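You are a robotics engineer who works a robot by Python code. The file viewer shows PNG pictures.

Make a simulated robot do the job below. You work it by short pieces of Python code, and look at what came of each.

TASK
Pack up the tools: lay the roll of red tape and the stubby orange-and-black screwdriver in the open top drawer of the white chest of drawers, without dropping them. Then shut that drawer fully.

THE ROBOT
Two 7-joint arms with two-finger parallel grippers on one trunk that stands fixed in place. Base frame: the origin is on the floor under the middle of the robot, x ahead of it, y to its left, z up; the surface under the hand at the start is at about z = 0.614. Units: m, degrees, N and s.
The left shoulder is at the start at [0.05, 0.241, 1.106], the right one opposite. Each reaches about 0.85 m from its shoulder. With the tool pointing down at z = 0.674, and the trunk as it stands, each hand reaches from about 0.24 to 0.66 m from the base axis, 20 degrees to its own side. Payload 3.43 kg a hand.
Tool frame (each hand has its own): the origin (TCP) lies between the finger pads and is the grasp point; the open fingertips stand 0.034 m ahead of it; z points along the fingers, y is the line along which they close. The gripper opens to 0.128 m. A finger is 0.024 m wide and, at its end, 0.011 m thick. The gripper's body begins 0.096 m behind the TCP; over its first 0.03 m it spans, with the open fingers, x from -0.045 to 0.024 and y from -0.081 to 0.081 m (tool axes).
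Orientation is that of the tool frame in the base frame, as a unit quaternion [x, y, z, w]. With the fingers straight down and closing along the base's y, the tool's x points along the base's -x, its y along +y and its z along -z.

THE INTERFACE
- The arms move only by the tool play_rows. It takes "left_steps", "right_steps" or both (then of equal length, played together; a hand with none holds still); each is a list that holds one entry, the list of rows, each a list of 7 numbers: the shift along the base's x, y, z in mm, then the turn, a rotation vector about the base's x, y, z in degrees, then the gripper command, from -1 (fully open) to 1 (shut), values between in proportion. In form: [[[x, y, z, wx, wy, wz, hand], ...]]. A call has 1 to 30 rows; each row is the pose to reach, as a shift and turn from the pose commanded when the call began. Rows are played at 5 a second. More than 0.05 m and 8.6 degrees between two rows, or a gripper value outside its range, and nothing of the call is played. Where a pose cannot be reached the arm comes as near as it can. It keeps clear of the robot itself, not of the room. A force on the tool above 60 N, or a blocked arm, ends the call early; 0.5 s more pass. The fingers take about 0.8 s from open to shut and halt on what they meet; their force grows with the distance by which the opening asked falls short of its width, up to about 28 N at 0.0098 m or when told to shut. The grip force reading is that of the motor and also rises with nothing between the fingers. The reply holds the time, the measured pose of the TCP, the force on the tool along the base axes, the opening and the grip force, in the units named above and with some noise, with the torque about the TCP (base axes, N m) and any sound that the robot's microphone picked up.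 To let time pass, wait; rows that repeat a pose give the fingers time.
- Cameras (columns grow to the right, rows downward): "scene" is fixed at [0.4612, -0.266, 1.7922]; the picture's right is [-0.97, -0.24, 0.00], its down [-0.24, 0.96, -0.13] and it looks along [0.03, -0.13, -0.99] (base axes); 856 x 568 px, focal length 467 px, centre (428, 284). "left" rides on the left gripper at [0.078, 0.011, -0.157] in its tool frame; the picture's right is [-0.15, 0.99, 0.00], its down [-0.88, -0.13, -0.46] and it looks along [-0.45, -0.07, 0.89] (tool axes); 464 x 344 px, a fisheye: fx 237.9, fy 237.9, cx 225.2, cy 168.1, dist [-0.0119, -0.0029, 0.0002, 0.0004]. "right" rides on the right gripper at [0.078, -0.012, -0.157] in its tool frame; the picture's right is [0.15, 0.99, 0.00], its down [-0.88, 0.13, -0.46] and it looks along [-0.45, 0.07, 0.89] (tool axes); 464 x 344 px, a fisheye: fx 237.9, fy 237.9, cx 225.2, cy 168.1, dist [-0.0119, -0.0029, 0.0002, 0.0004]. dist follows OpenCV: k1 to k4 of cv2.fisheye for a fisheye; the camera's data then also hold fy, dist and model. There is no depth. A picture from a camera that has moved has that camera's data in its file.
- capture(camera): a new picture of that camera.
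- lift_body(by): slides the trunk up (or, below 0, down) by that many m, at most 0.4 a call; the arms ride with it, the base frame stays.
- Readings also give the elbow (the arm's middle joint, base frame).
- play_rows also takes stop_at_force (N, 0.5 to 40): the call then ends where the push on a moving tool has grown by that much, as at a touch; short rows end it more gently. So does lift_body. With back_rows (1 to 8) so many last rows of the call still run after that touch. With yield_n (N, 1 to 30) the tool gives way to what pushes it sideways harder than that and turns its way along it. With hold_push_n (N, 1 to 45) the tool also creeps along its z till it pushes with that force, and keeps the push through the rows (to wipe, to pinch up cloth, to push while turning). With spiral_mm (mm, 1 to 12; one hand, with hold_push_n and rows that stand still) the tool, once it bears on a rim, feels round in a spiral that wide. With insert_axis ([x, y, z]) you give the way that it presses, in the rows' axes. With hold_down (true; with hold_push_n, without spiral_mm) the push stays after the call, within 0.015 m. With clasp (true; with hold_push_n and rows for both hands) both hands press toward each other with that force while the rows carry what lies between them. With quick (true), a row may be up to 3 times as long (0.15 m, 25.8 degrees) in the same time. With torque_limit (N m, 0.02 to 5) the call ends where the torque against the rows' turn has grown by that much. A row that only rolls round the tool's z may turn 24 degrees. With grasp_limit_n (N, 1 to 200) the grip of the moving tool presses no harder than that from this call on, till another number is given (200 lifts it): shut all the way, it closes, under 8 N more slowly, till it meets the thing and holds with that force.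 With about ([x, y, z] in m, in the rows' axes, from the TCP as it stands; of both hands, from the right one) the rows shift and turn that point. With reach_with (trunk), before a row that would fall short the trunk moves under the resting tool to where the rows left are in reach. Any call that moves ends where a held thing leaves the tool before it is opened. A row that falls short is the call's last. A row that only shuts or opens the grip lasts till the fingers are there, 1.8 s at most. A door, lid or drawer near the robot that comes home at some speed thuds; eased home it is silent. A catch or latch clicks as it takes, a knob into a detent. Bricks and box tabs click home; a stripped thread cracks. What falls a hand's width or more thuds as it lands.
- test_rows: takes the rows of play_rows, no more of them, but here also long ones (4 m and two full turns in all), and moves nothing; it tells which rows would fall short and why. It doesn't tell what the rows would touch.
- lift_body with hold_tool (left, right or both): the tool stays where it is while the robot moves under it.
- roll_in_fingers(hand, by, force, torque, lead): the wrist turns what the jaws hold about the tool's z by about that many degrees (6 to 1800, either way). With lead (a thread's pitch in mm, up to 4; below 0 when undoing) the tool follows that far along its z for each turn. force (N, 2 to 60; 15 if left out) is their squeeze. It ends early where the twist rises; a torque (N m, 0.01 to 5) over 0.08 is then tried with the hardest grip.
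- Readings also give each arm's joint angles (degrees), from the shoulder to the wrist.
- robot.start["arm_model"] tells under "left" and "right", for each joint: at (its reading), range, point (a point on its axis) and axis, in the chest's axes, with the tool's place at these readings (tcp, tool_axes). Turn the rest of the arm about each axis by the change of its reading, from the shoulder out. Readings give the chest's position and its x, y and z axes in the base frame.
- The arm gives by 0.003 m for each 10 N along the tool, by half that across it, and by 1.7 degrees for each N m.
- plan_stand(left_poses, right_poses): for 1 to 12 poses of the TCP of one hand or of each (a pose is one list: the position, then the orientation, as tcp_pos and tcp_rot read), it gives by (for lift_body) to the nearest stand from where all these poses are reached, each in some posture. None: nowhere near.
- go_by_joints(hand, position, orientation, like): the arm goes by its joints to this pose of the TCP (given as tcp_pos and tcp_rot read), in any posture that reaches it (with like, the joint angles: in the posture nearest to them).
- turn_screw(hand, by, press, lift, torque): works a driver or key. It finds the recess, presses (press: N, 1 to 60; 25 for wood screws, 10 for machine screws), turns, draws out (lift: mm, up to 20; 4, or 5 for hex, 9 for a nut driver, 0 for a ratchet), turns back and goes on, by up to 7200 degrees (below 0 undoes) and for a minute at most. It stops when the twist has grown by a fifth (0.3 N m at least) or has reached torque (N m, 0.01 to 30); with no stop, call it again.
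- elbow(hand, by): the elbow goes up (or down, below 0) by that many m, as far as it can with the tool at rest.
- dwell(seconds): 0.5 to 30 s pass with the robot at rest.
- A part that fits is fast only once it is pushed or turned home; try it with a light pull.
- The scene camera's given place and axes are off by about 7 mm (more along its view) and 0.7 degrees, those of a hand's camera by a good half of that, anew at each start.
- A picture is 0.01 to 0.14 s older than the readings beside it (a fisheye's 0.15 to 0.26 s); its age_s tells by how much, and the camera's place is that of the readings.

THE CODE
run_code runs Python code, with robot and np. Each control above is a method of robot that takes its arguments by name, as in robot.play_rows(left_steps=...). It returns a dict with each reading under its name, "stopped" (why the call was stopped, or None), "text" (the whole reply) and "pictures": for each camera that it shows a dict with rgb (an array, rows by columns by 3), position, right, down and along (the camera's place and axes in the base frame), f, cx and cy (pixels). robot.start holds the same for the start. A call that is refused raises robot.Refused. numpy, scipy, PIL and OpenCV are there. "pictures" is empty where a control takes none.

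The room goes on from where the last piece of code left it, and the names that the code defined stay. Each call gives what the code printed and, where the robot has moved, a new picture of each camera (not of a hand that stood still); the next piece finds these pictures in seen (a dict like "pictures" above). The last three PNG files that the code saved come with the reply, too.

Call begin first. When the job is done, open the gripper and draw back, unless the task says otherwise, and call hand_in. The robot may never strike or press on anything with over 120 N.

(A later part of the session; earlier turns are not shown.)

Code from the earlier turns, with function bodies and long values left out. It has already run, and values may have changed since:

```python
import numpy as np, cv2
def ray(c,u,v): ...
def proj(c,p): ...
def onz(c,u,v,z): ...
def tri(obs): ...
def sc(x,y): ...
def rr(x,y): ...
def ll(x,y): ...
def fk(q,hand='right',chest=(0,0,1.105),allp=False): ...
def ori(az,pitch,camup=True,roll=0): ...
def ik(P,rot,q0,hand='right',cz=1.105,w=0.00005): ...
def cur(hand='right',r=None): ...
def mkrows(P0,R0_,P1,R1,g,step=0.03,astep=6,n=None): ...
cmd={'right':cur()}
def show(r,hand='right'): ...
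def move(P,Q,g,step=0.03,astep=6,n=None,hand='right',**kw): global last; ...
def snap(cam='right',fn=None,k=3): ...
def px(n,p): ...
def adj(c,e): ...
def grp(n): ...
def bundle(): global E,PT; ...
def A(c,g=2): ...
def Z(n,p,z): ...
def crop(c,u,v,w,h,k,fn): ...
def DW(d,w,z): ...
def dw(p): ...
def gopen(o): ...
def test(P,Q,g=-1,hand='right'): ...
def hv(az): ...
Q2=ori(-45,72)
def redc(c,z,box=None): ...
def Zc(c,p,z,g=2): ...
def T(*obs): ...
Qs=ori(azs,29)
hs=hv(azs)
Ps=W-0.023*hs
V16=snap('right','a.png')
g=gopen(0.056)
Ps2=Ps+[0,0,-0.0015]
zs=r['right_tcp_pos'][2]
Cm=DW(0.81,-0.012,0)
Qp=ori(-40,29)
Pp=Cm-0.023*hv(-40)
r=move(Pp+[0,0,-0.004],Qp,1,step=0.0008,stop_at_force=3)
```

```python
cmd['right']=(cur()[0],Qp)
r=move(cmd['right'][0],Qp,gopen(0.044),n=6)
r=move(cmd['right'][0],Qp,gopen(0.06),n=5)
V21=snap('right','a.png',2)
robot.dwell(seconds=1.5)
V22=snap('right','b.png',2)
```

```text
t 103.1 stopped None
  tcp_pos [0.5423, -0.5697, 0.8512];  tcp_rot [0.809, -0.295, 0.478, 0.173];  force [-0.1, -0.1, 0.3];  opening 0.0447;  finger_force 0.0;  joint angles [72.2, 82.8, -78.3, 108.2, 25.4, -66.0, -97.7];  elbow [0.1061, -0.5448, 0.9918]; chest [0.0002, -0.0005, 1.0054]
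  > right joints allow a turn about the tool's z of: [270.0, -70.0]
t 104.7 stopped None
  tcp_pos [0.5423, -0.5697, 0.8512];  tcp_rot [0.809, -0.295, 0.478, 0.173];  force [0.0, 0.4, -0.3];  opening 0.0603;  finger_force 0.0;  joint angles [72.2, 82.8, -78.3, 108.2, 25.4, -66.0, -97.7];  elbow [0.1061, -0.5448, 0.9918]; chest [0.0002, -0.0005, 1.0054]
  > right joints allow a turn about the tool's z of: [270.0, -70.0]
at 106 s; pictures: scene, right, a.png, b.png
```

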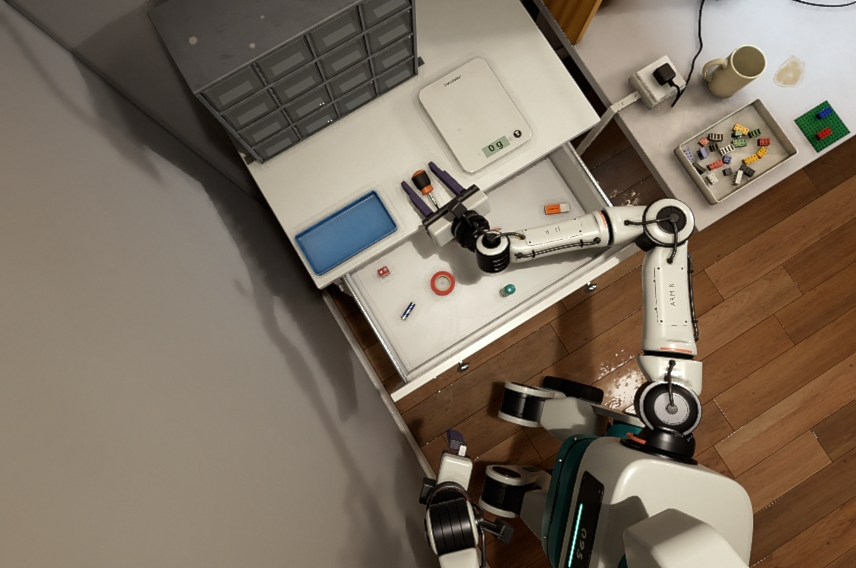

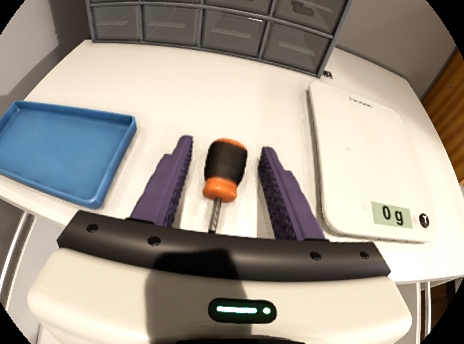

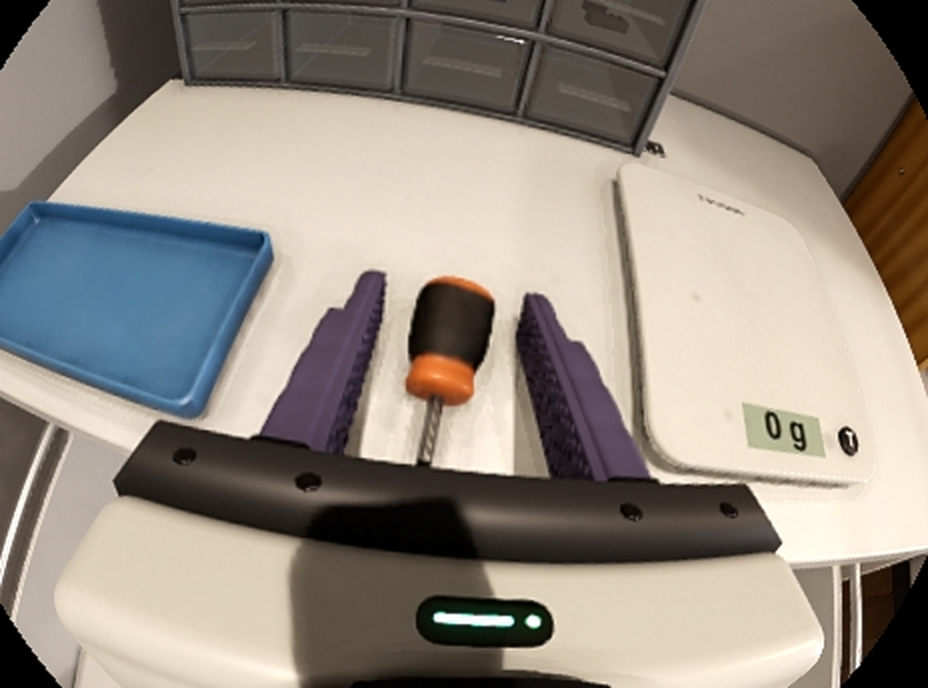

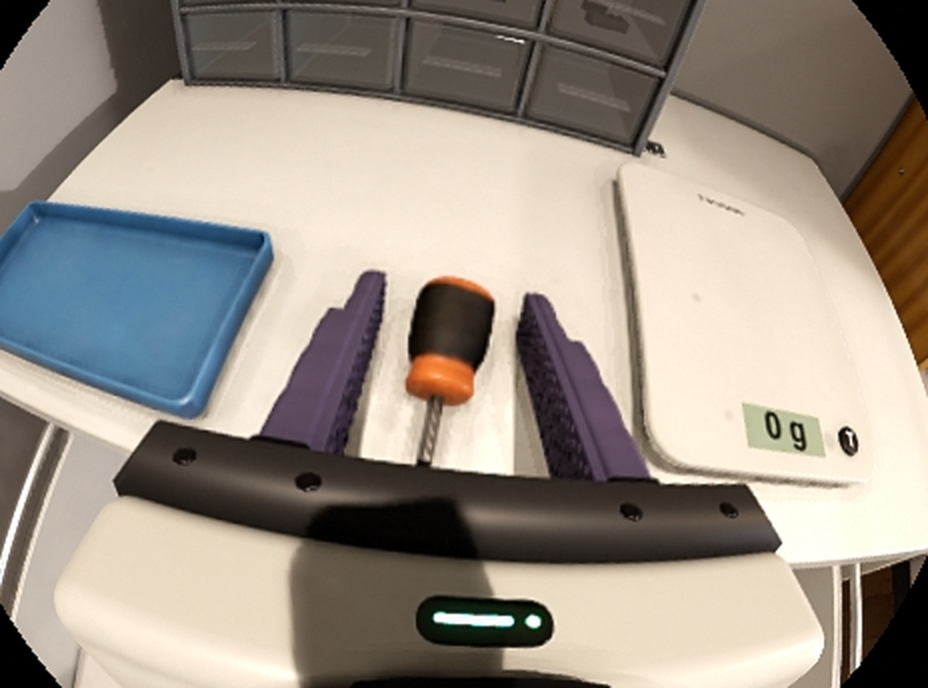

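```python
g=gopen(0.06)
Cs=cmd['right'][0]+0.022*hv(-40)
r=move(cmd['right'][0]+[0,0,0.045],Qp,g,step=0.012)
cmd['right']=(cur()[0],Qp)
P2=Cs-0.009*hv(-45); P2[2]=0.861
test(P2+[0,0,0.04],Q2,g)
r=move(P2+[0,0,0.04],Q2,g,astep=4)
robot.dwell(seconds=0.5)
V23=snap('right','a.png'); print(Cs)
```

```text
t 107.5 stopped None
  tcp_pos [0.5425, -0.5683, 0.8944];  tcp_rot [0.809, -0.296, 0.478, 0.173];  force [0.0, -0.7, -0.2];  opening 0.0603;  finger_force 0.0;  joint angles [75.9, 83.3, -74.3, 109.2, 30.9, -69.9, -104.1];  elbow [0.1058, -0.5432, 0.9988]; chest [0.0002, -0.0006, 1.0054]
  > right joints allow a turn about the tool's z of: [280.0, -70.0]
every row is in reach
t 110.0 stopped None
  tcp_pos [0.5561, -0.5787, 0.9034];  tcp_rot [0.913, -0.377, 0.145, 0.058];  force [0.0, -1.0, -0.5];  opening 0.0603;  finger_force 0.1;  joint angles [91.9, 59.2, -66.6, 59.3, 65.4, -98.3, -140.4];  elbow [0.2263, -0.4968, 1.0197]; chest [0.0004, -0.0004, 1.0054]
  > right joints allow a turn about the tool's z of: [320.0, -30.0]
[ 0.55915298 -0.58374133  0.8512    ]
at 111 s; pictures: scene, right, a.png
```

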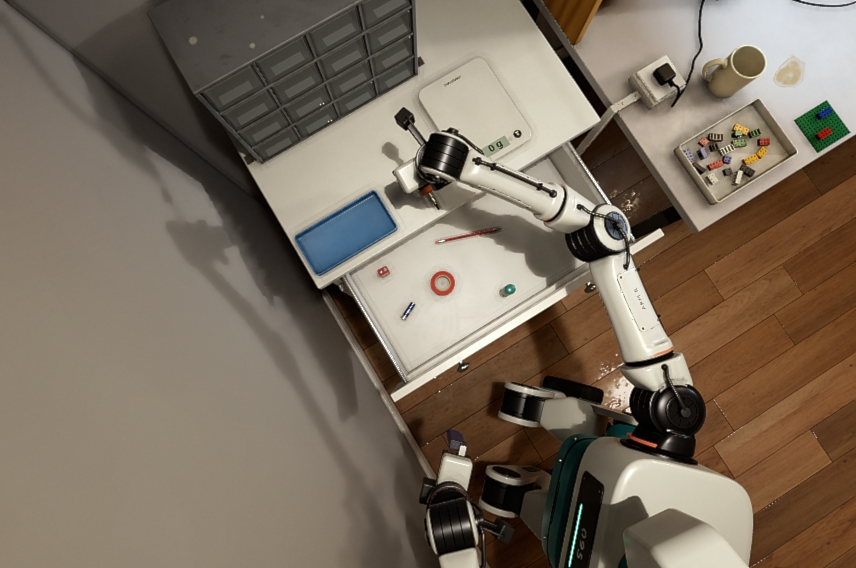

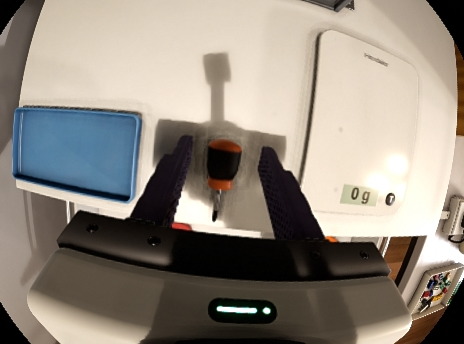

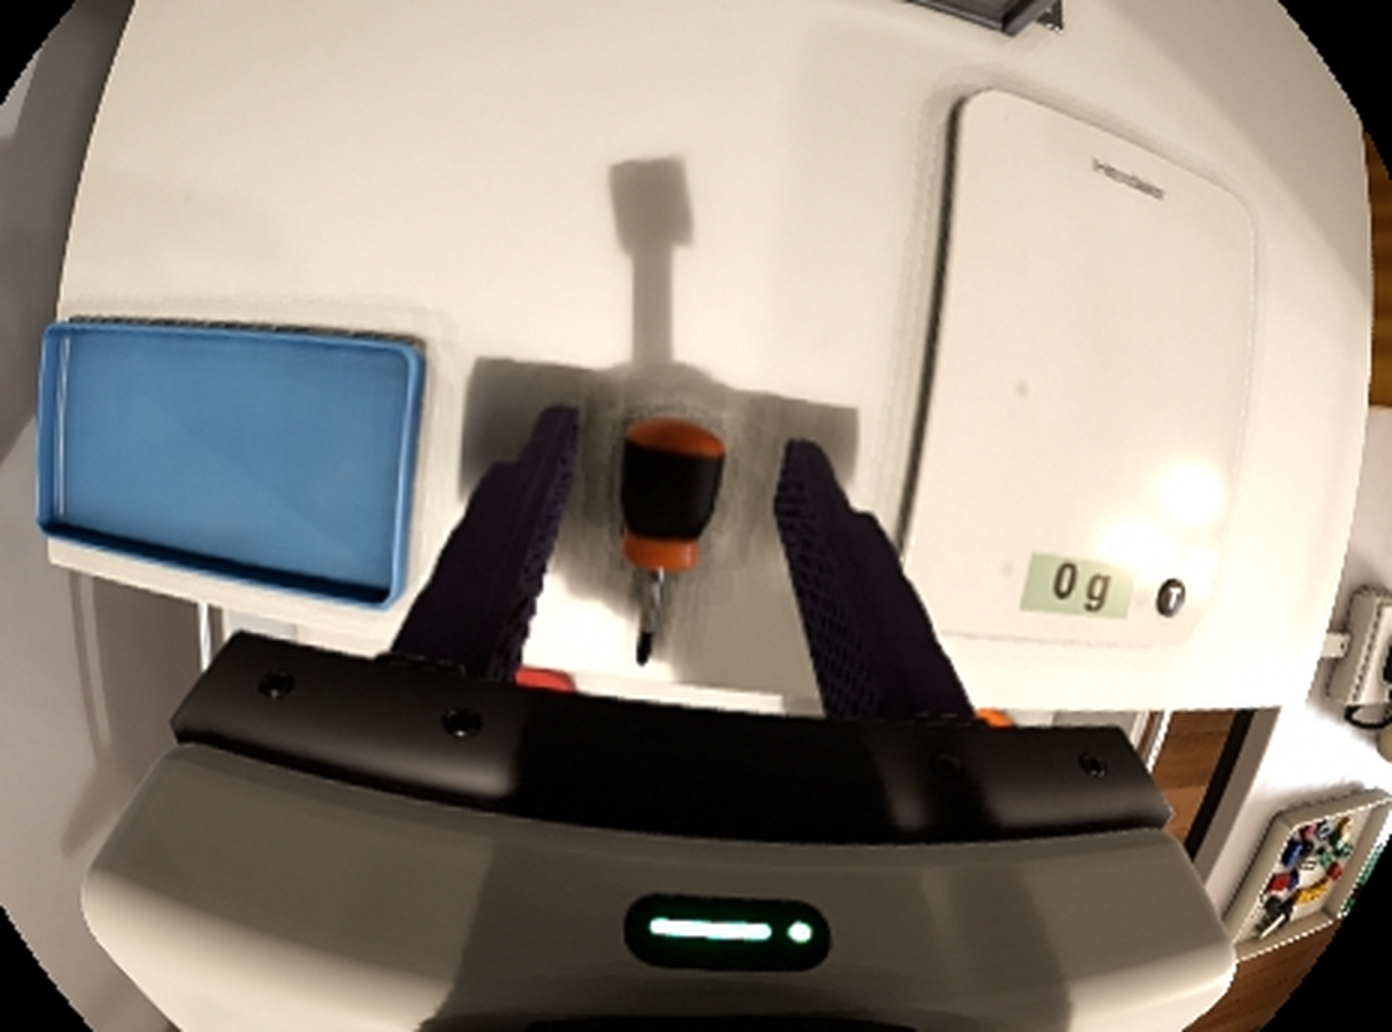

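```python
C=Zc(V23,(672,482),0.837); print(C,dw(C),dw(Zc(V23,(642,662),0.828)))
cmd['right']=(cur()[0],Q2)
P2=C-0.0075*hv(-45); P2[2]=0.860
r=move(P2+[0,0,0.012],Q2,g,step=0.008)
r=move(P2,Q2,gopen(0.052),step=0.002,stop_at_force=4)
if not r['stopped']:
    r=move(P2,Q2,1,n=6,grasp_limit_n=24); zg=r['right_tcp_pos'][2]
    V24=snap('right','a.png',2)
    if 0.028<r['right_opening']<0.038:
        r=move(P2+[0,0,0.035],Q2,1,step=0.006)
        V25=snap('right','b.png',2)
```

```text
[ 0.5542192  -0.57813599  0.837     ] [ 0.8007 -0.0141  0.837 ] [ 0.7301 -0.0132  0.828 ]
t 111.9 stopped None
  tcp_pos [0.5467, -0.5726, 0.8705];  tcp_rot [0.913, -0.377, 0.146, 0.06];  force [0.7, 0.6, -0.7];  opening 0.0603;  finger_force 0.1;  joint angles [86.6, 62.7, -66.3, 66.3, 66.7, -95.3, -136.1];  elbow [0.2081, -0.5086, 1.0071]; chest [0.0002, -0.0005, 1.0054]
  > right joints allow a turn about the tool's z of: [330.0, -30.0]
t 113.7 stopped None
  tcp_pos [0.5476, -0.574, 0.8579];  tcp_rot [0.913, -0.377, 0.146, 0.06];  force [0.4, 1.1, 0.4];  opening 0.0516;  finger_force 0.1;  joint angles [85.1, 63.2, -66.4, 66.7, 66.9, -93.9, -135.8];  elbow [0.2057, -0.5096, 0.998]; chest [0.0002, -0.0005, 1.0054]
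  > right joints allow a turn about the tool's z of: [310.0, -30.0]
t 115.6 stopped None
  tcp_pos [0.5477, -0.5741, 0.8579];  tcp_rot [0.913, -0.377, 0.146, 0.06];  force [-0.3, 0.4, -0.2];  opening 0.0351;  finger_force 21.7;  joint angles [85.1, 63.2, -66.4, 66.7, 66.9, -93.9, -135.8];  elbow [0.2057, -0.5096, 0.998]; chest [0.0002, -0.0005, 1.0054]
  > right joints allow a turn about the tool's z of: [310.0, -30.0]
t 117.2 stopped None
  tcp_pos [0.545, -0.5711, 0.8919];  tcp_rot [0.913, -0.377, 0.146, 0.06];  force [0.1, 0.0, -0.5];  opening 0.0351;  finger_force 21.8;  joint angles [88.7, 62.0, -65.7, 65.4, 66.2, -97.7, -136.9];  elbow [0.2129, -0.5054, 1.0157]; chest [-0.0007, 0.0009, 1.0109]
  > right joints allow a turn about the tool's z of: [320.0, -30.0]
at 117 s; pictures: scene, right, a.png, b.png
```

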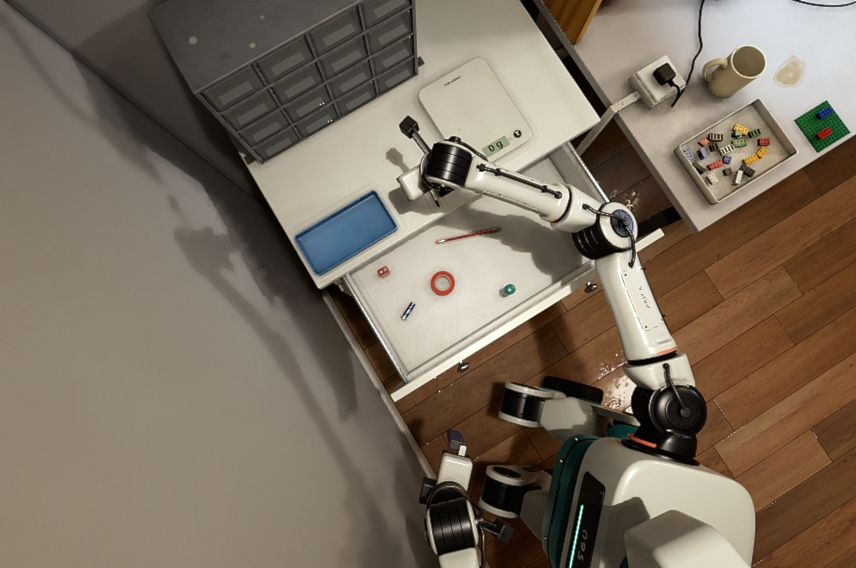

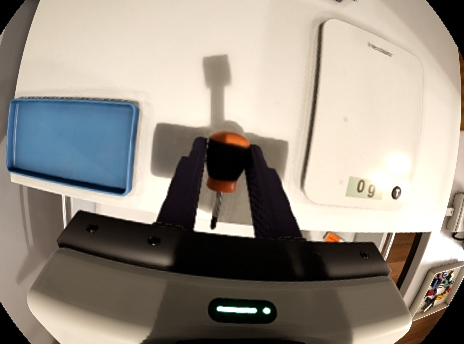

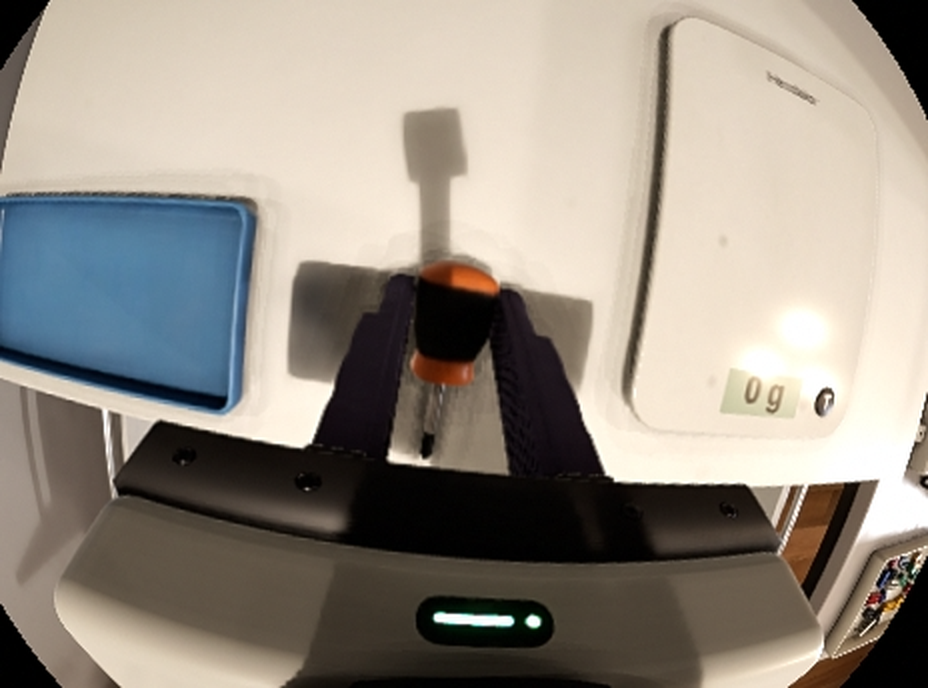

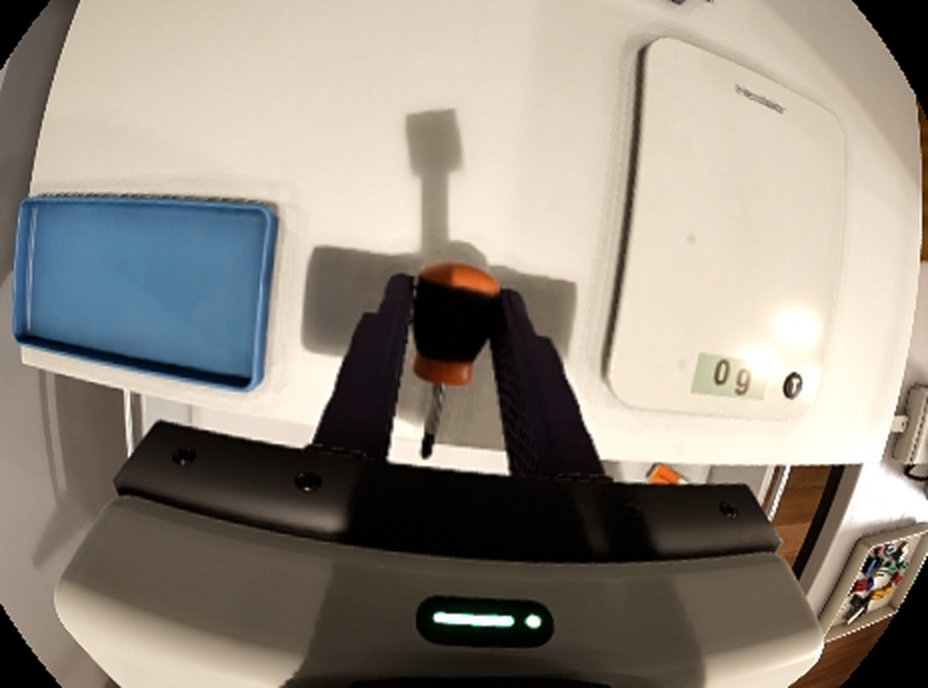

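```python
cmd['right']=(cur()[0],Q2)
Pd=DW(0.60,-0.21,0.615+zg-0.820); print(Pd)
test(np.r_[Pd[:2],0.905],Q2,1)
r=move(np.r_[DW(0.76,-0.03,0)[:2],0.91],Q2,1,step=0.012)
r=move(np.r_[Pd[:2],0.905],Q2,1,step=0.012)
test(Pd,Q2,1)
robot.dwell(seconds=0.5)
V26=snap('right','a.png')
```

```text
[ 0.273744 -0.573726  0.6529  ]
every row is in reach
t 118.5 stopped None
  tcp_pos [0.517, -0.5628, 0.9114];  tcp_rot [0.913, -0.377, 0.146, 0.06];  force [-0.6, -0.5, 0.1];  opening 0.0351;  finger_force 21.3;  joint angles [89.0, 66.9, -64.1, 74.5, 68.1, -101.8, -133.4];  elbow [0.1865, -0.519, 1.0143]; chest [-0.0007, 0.0009, 1.011]
  > right joints allow a turn about the tool's z of: [310.0, -40.0]
t 123.1 stopped None
  tcp_pos [0.2759, -0.5751, 0.9075];  tcp_rot [0.913, -0.377, 0.143, 0.06];  force [-0.9, 0.2, -0.6];  opening 0.0351;  finger_force 21.7;  joint angles [88.4, 113.3, -65.4, 116.8, 87.6, -98.5, -132.8];  elbow [-0.0578, -0.5345, 1.0236]; chest [0.0002, -0.0002, 1.012]
  > right joints allow a turn about the tool's z of: [300.0, -40.0]
every row is in reach
at 124 s; pictures: scene, right, a.png
```

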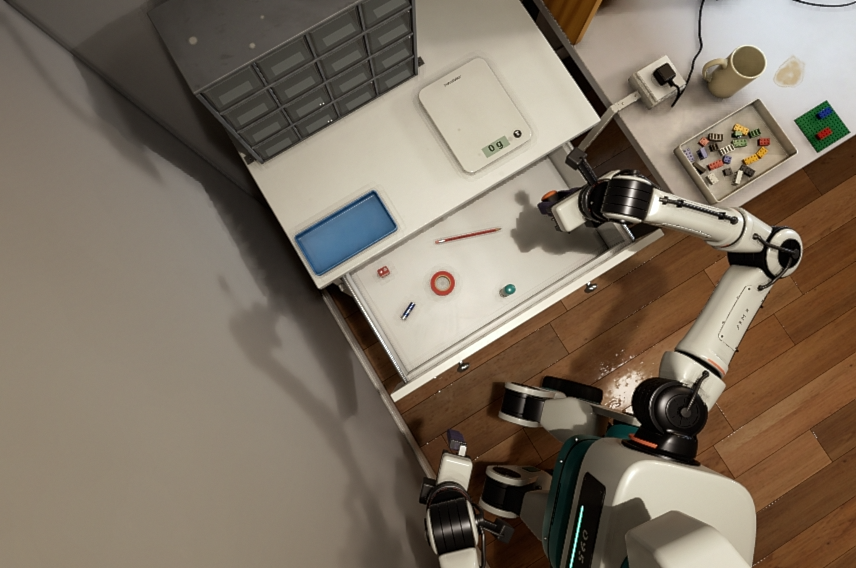

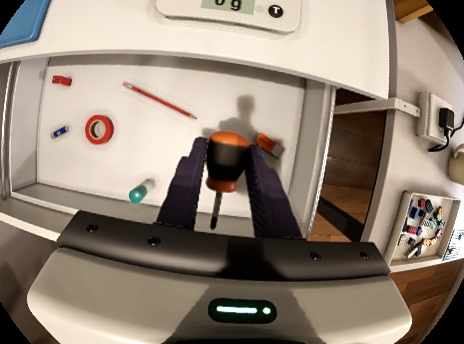

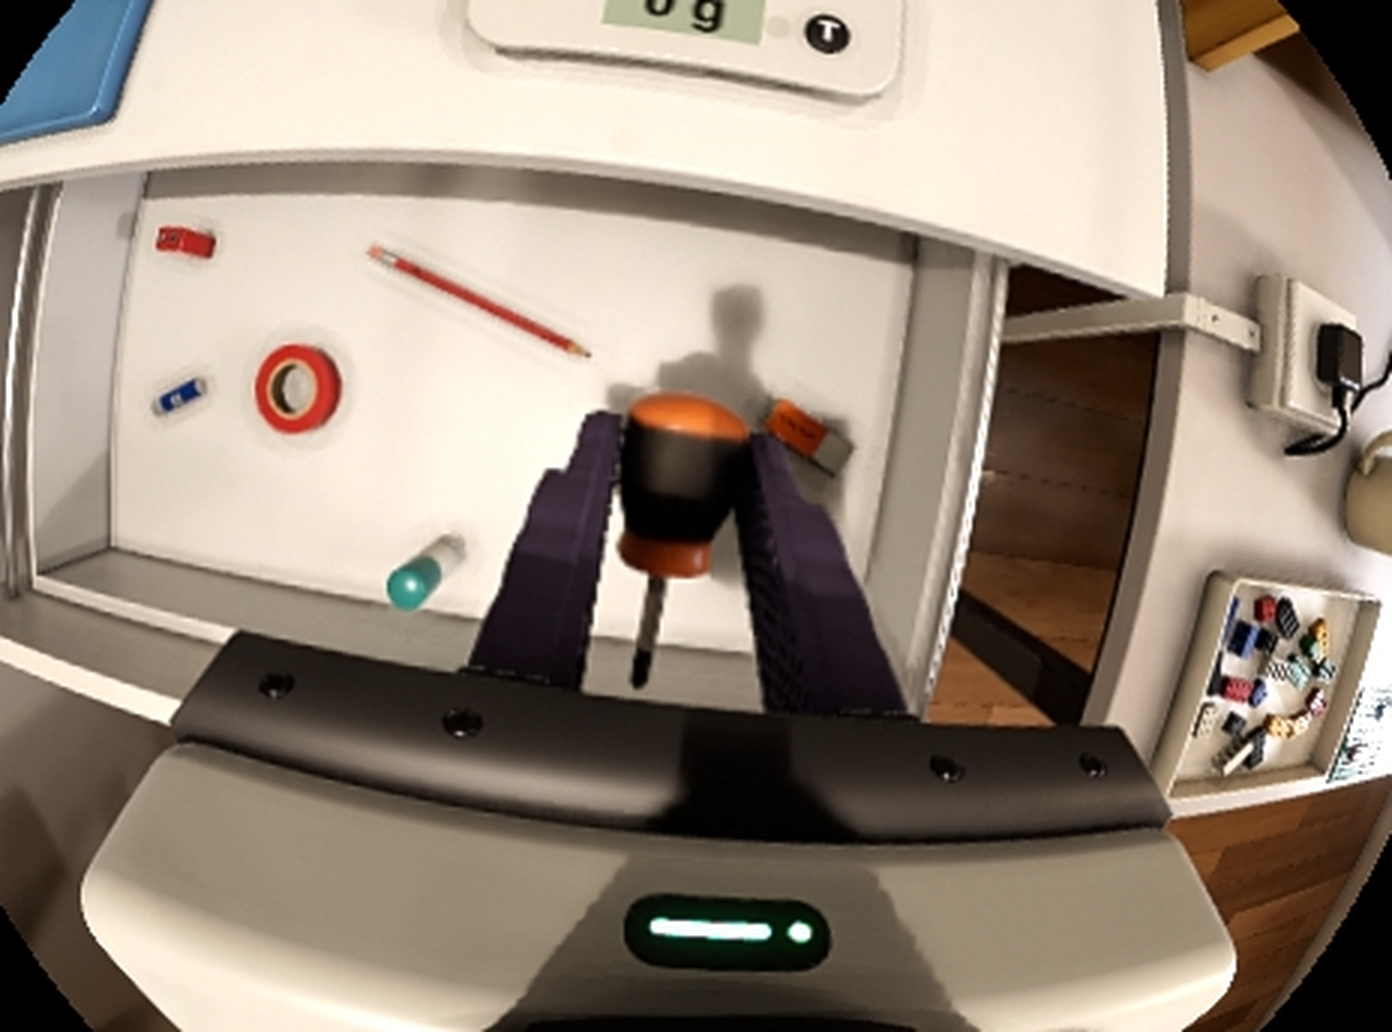

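```python
cmd['right']=(cur()[0],Q2)
r=move(np.r_[Pd[:2],0.77],Q2,1,step=0.013)
print(dw(r['right_elbow']))
assert r['right_elbow'][2]>0.95
r=move(np.r_[Pd[:2],0.69],Q2,1,step=0.008,stop_at_force=6)
print(dw(r['right_elbow']),dw(r['right_tcp_pos']))
V27=snap('right','a.png')
```

```text
t 126.1 stopped None
  tcp_pos [0.2745, -0.5742, 0.771];  tcp_rot [0.913, -0.377, 0.143, 0.06];  force [0.4, 0.4, 0.0];  opening 0.0351;  finger_force 22.0;  joint angles [80.8, 117.9, -86.9, 122.1, 76.8, -72.2, -127.7];  elbow [-0.0754, -0.5256, 1.0289]; chest [0.0002, -0.0, 1.0086]
  > right joints allow a turn about the tool's z of: [300.0, -40.0]
[ 0.3198 -0.4238  1.0289]
t 129.7 stopped None
  tcp_pos [0.2735, -0.5753, 0.6887];  tcp_rot [0.913, -0.377, 0.143, 0.06];  force [-0.6, -0.3, -1.1];  opening 0.0351;  finger_force 22.1;  joint angles [78.0, 113.5, -101.3, 118.8, 66.8, -58.0, -121.4];  elbow [-0.0521, -0.5342, 1.0249]; chest [-0.0006, 0.0001, 1.0075]
  > right joints allow a turn about the tool's z of: [330.0, -50.0]
[ 0.3424 -0.4134  1.0249] [ 0.6009 -0.2113  0.6887]
at 130 s; pictures: scene, right, a.png
```

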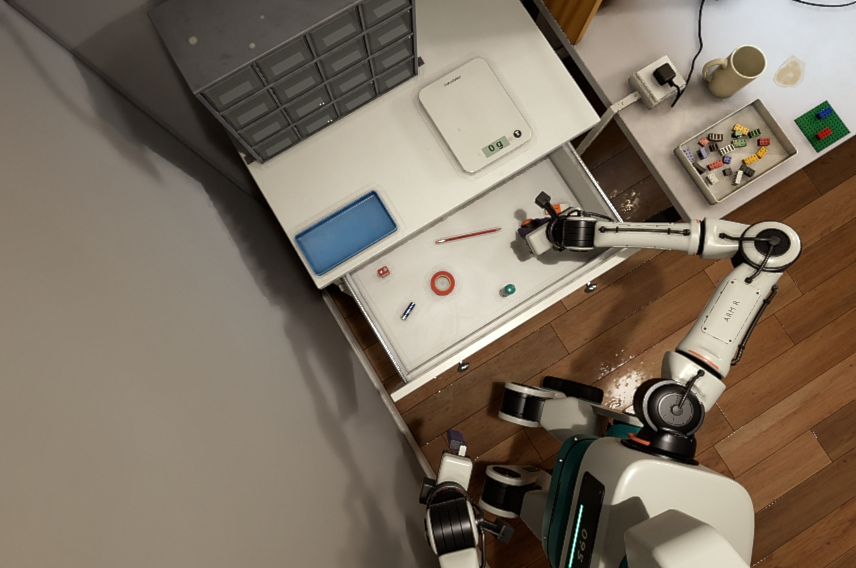

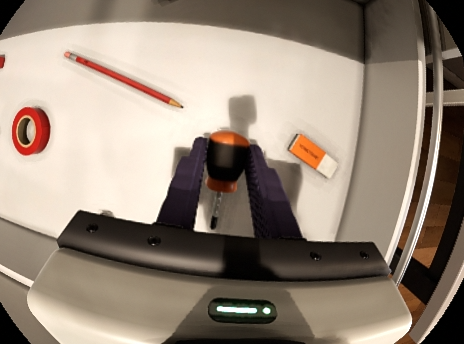

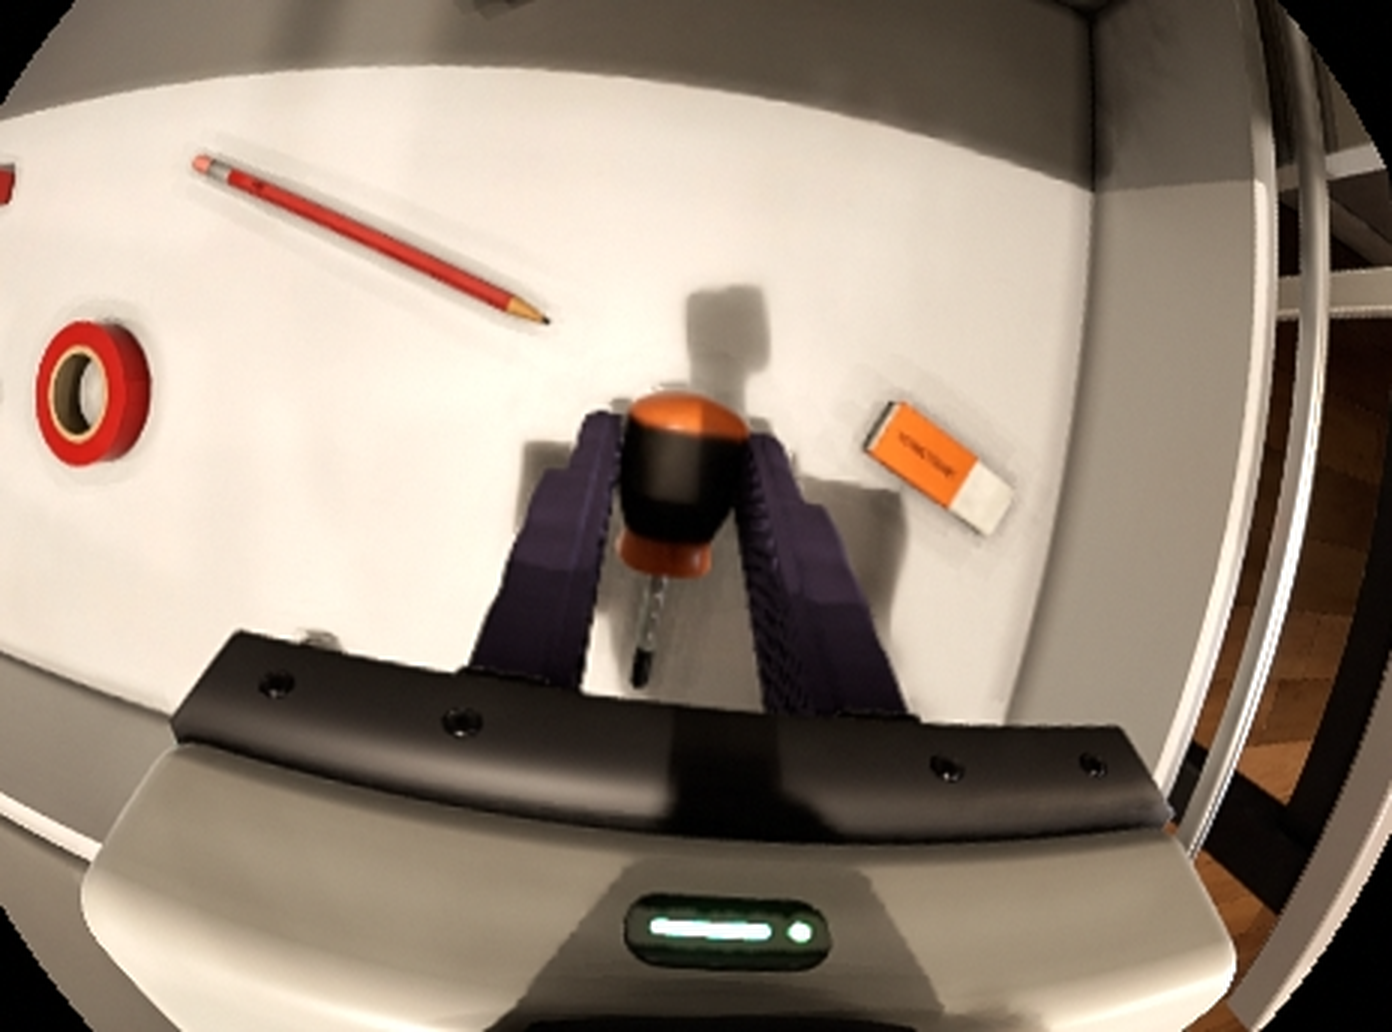

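```python
r=move(np.r_[Pd[:2],0.664],Q2,1,step=0.004,stop_at_force=4)
if not r['stopped']:
    r=move(np.r_[Pd[:2],0.644],Q2,1,step=0.0008,stop_at_force=3)
z=r['right_tcp_pos'][2]
if r['stopped'] and abs(z-Pd[2])<0.004:
    cmd['right']=(cur()[0],Q2); Pr=cmd['right'][0]
    r=move(Pr,Q2,gopen(0.044),n=6)
    g=gopen(0.056)
    r=move(Pr,Q2,g,n=5)
    robot.dwell(seconds=1)
    V28=snap('right','a.png',2)
```

```text
t 131.6 stopped None
  tcp_pos [0.2731, -0.5727, 0.6624];  tcp_rot [0.913, -0.377, 0.143, 0.06];  force [-0.2, -0.2, -1.0];  opening 0.0351;  finger_force 21.4;  joint angles [79.1, 111.7, -107.2, 117.4, 63.0, -54.3, -118.7];  elbow [-0.0469, -0.5369, 1.0241]; chest [0.0, -0.0002, 1.0097]
  > right joints allow a turn about the tool's z of: [320.0, -60.0]
t 135.1 stopped stopped in row 15 (right hand): the force on the tool changed by as much as was asked; the commanded pose now lies on the row's line, as far along as the tool got
  tcp_pos [0.2729, -0.5734, 0.6539];  tcp_rot [0.913, -0.377, 0.143, 0.06];  force [0.2, -0.4, 0.8];  opening 0.0351;  finger_force 21.5;  joint angles [78.4, 110.6, -108.5, 116.4, 62.0, -52.4, -117.6];  elbow [-0.042, -0.5381, 1.0193]; chest [0.0, -0.0002, 1.0097]
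  > right joints allow a turn about the tool's z of: [320.0, -60.0]
  > stopped in row 15 (right hand): the force on the tool changed by as much as was asked; the commanded pose now lies on the row's line, as far along as the tool got
t 136.8 stopped None
  tcp_pos [0.2729, -0.5734, 0.6539];  tcp_rot [0.913, -0.377, 0.143, 0.06];  force [-0.4, 0.0, -0.3];  opening 0.0441;  finger_force 0.0;  joint angles [78.4, 110.6, -108.5, 116.4, 62.0, -52.4, -117.6];  elbow [-0.042, -0.5381, 1.0193]; chest [0.0, -0.0002, 1.0097]
  > right joints allow a turn about the tool's z of: [320.0, -60.0]
t 138.4 stopped None
  tcp_pos [0.2729, -0.5734, 0.6539];  tcp_rot [0.913, -0.377, 0.143, 0.06];  force [-0.8, -0.3, 0.1];  opening 0.056;  finger_force 0.2;  joint angles [78.4, 110.6, -108.5, 116.4, 62.0, -52.4, -117.6];  elbow [-0.042, -0.5381, 1.0193]; chest [0.0, -0.0002, 1.0097]
  > right joints allow a turn about the tool's z of: [320.0, -60.0]
at 139 s; pictures: scene, right, a.png
```

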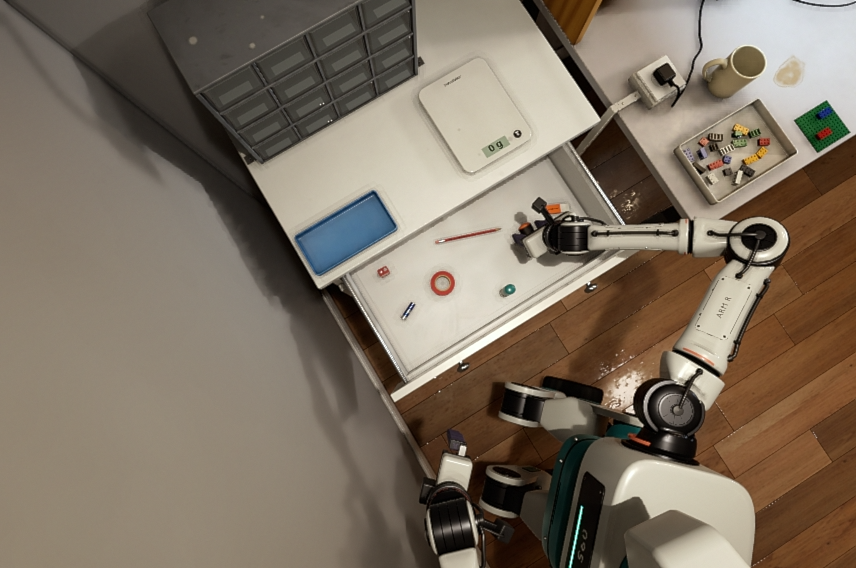

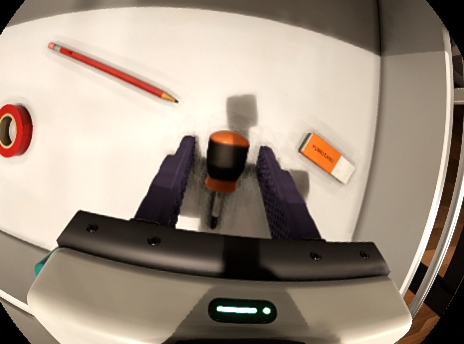

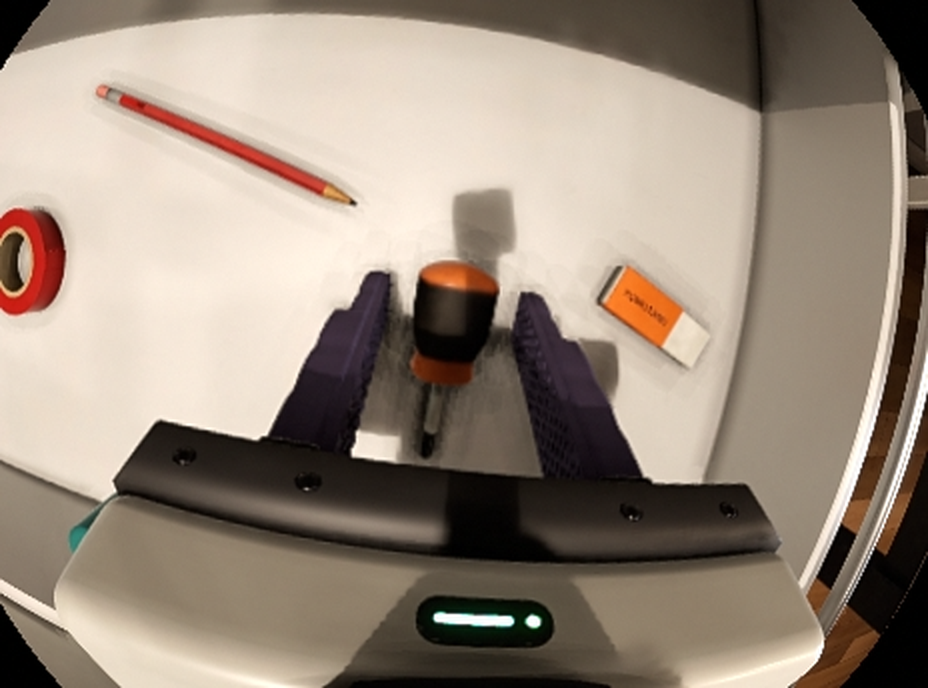

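```python
r=move(Pr+[0,0,0.04],Q2,g,step=0.008)
r=move(np.r_[Pr[:2],0.90],Q2,g,step=0.02)
cmd['right']=(cur()[0],Q2)
r=move(DW(0.60,-0.07,0.90),Q2,-1,step=0.02)
r=robot.lift_body(by=0.095,hold_tool='right'); last=r; show(r); print(r['left_tcp_pos'],r['left_force'],r['left_elbow'])
cmd['right']=(cur()[0],Q2)
robot.dwell(seconds=0.5)
V29=snap('right','a.png'); S29=snap('scene'); crop(S29,490,270,185,140,4,'b.png')
```

```text
t 141.1 stopped None
  tcp_pos [0.2734, -0.5749, 0.6948];  tcp_rot [0.913, -0.377, 0.143, 0.06];  force [0.0, 0.1, 0.7];  opening 0.056;  finger_force 0.1;  joint angles [78.5, 114.2, -100.8, 119.2, 67.3, -58.7, -122.0];  elbow [-0.0591, -0.5308, 1.0293]; chest [0.0, -0.0002, 1.0097]
  > right joints allow a turn about the tool's z of: [330.0, -50.0]
t 143.7 stopped None
  tcp_pos [0.2756, -0.5717, 0.9017];  tcp_rot [0.912, -0.378, 0.145, 0.059];  force [0.2, 0.8, -0.8];  opening 0.056;  finger_force 0.0;  joint angles [88.3, 114.0, -66.4, 118.2, 87.4, -97.1, -132.0];  elbow [-0.0584, -0.5326, 1.0213]; chest [0.0002, -0.0002, 1.0145]
  > right joints allow a turn about the tool's z of: [300.0, -40.0]
t 145.5 stopped None
  tcp_pos [0.3708, -0.4778, 0.8995];  tcp_rot [0.912, -0.379, 0.143, 0.061];  force [0.1, 0.8, -0.2];  opening 0.1282;  finger_force 0.0;  joint angles [84.1, 90.0, -62.1, 118.6, 83.0, -104.1, -109.5];  elbow [0.0716, -0.5489, 1.0218]; chest [0.0001, -0.0003, 1.0144]
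  > right joints allow a turn about the tool's z of: [280.0, -60.0]
t 147.6 stopped None
  tcp_pos [0.3728, -0.4757, 0.8984];  tcp_rot [0.912, -0.379, 0.143, 0.06];  force [-0.1, 0.2, -0.1];  opening 0.1282;  finger_force 0.0;  joint angles [75.1, 94.0, -72.1, 122.6, 75.3, -87.2, -105.9];  elbow [0.0493, -0.553, 1.1124]; chest [-0.0014, -0.0001, 1.1054]
[0.3723, -0.0215, 1.004] [1.1, 0.2, 0.5] [0.2389, 0.2246, 1.3539]
at 148 s; pictures: scene, right, left, a.png, b.png
```

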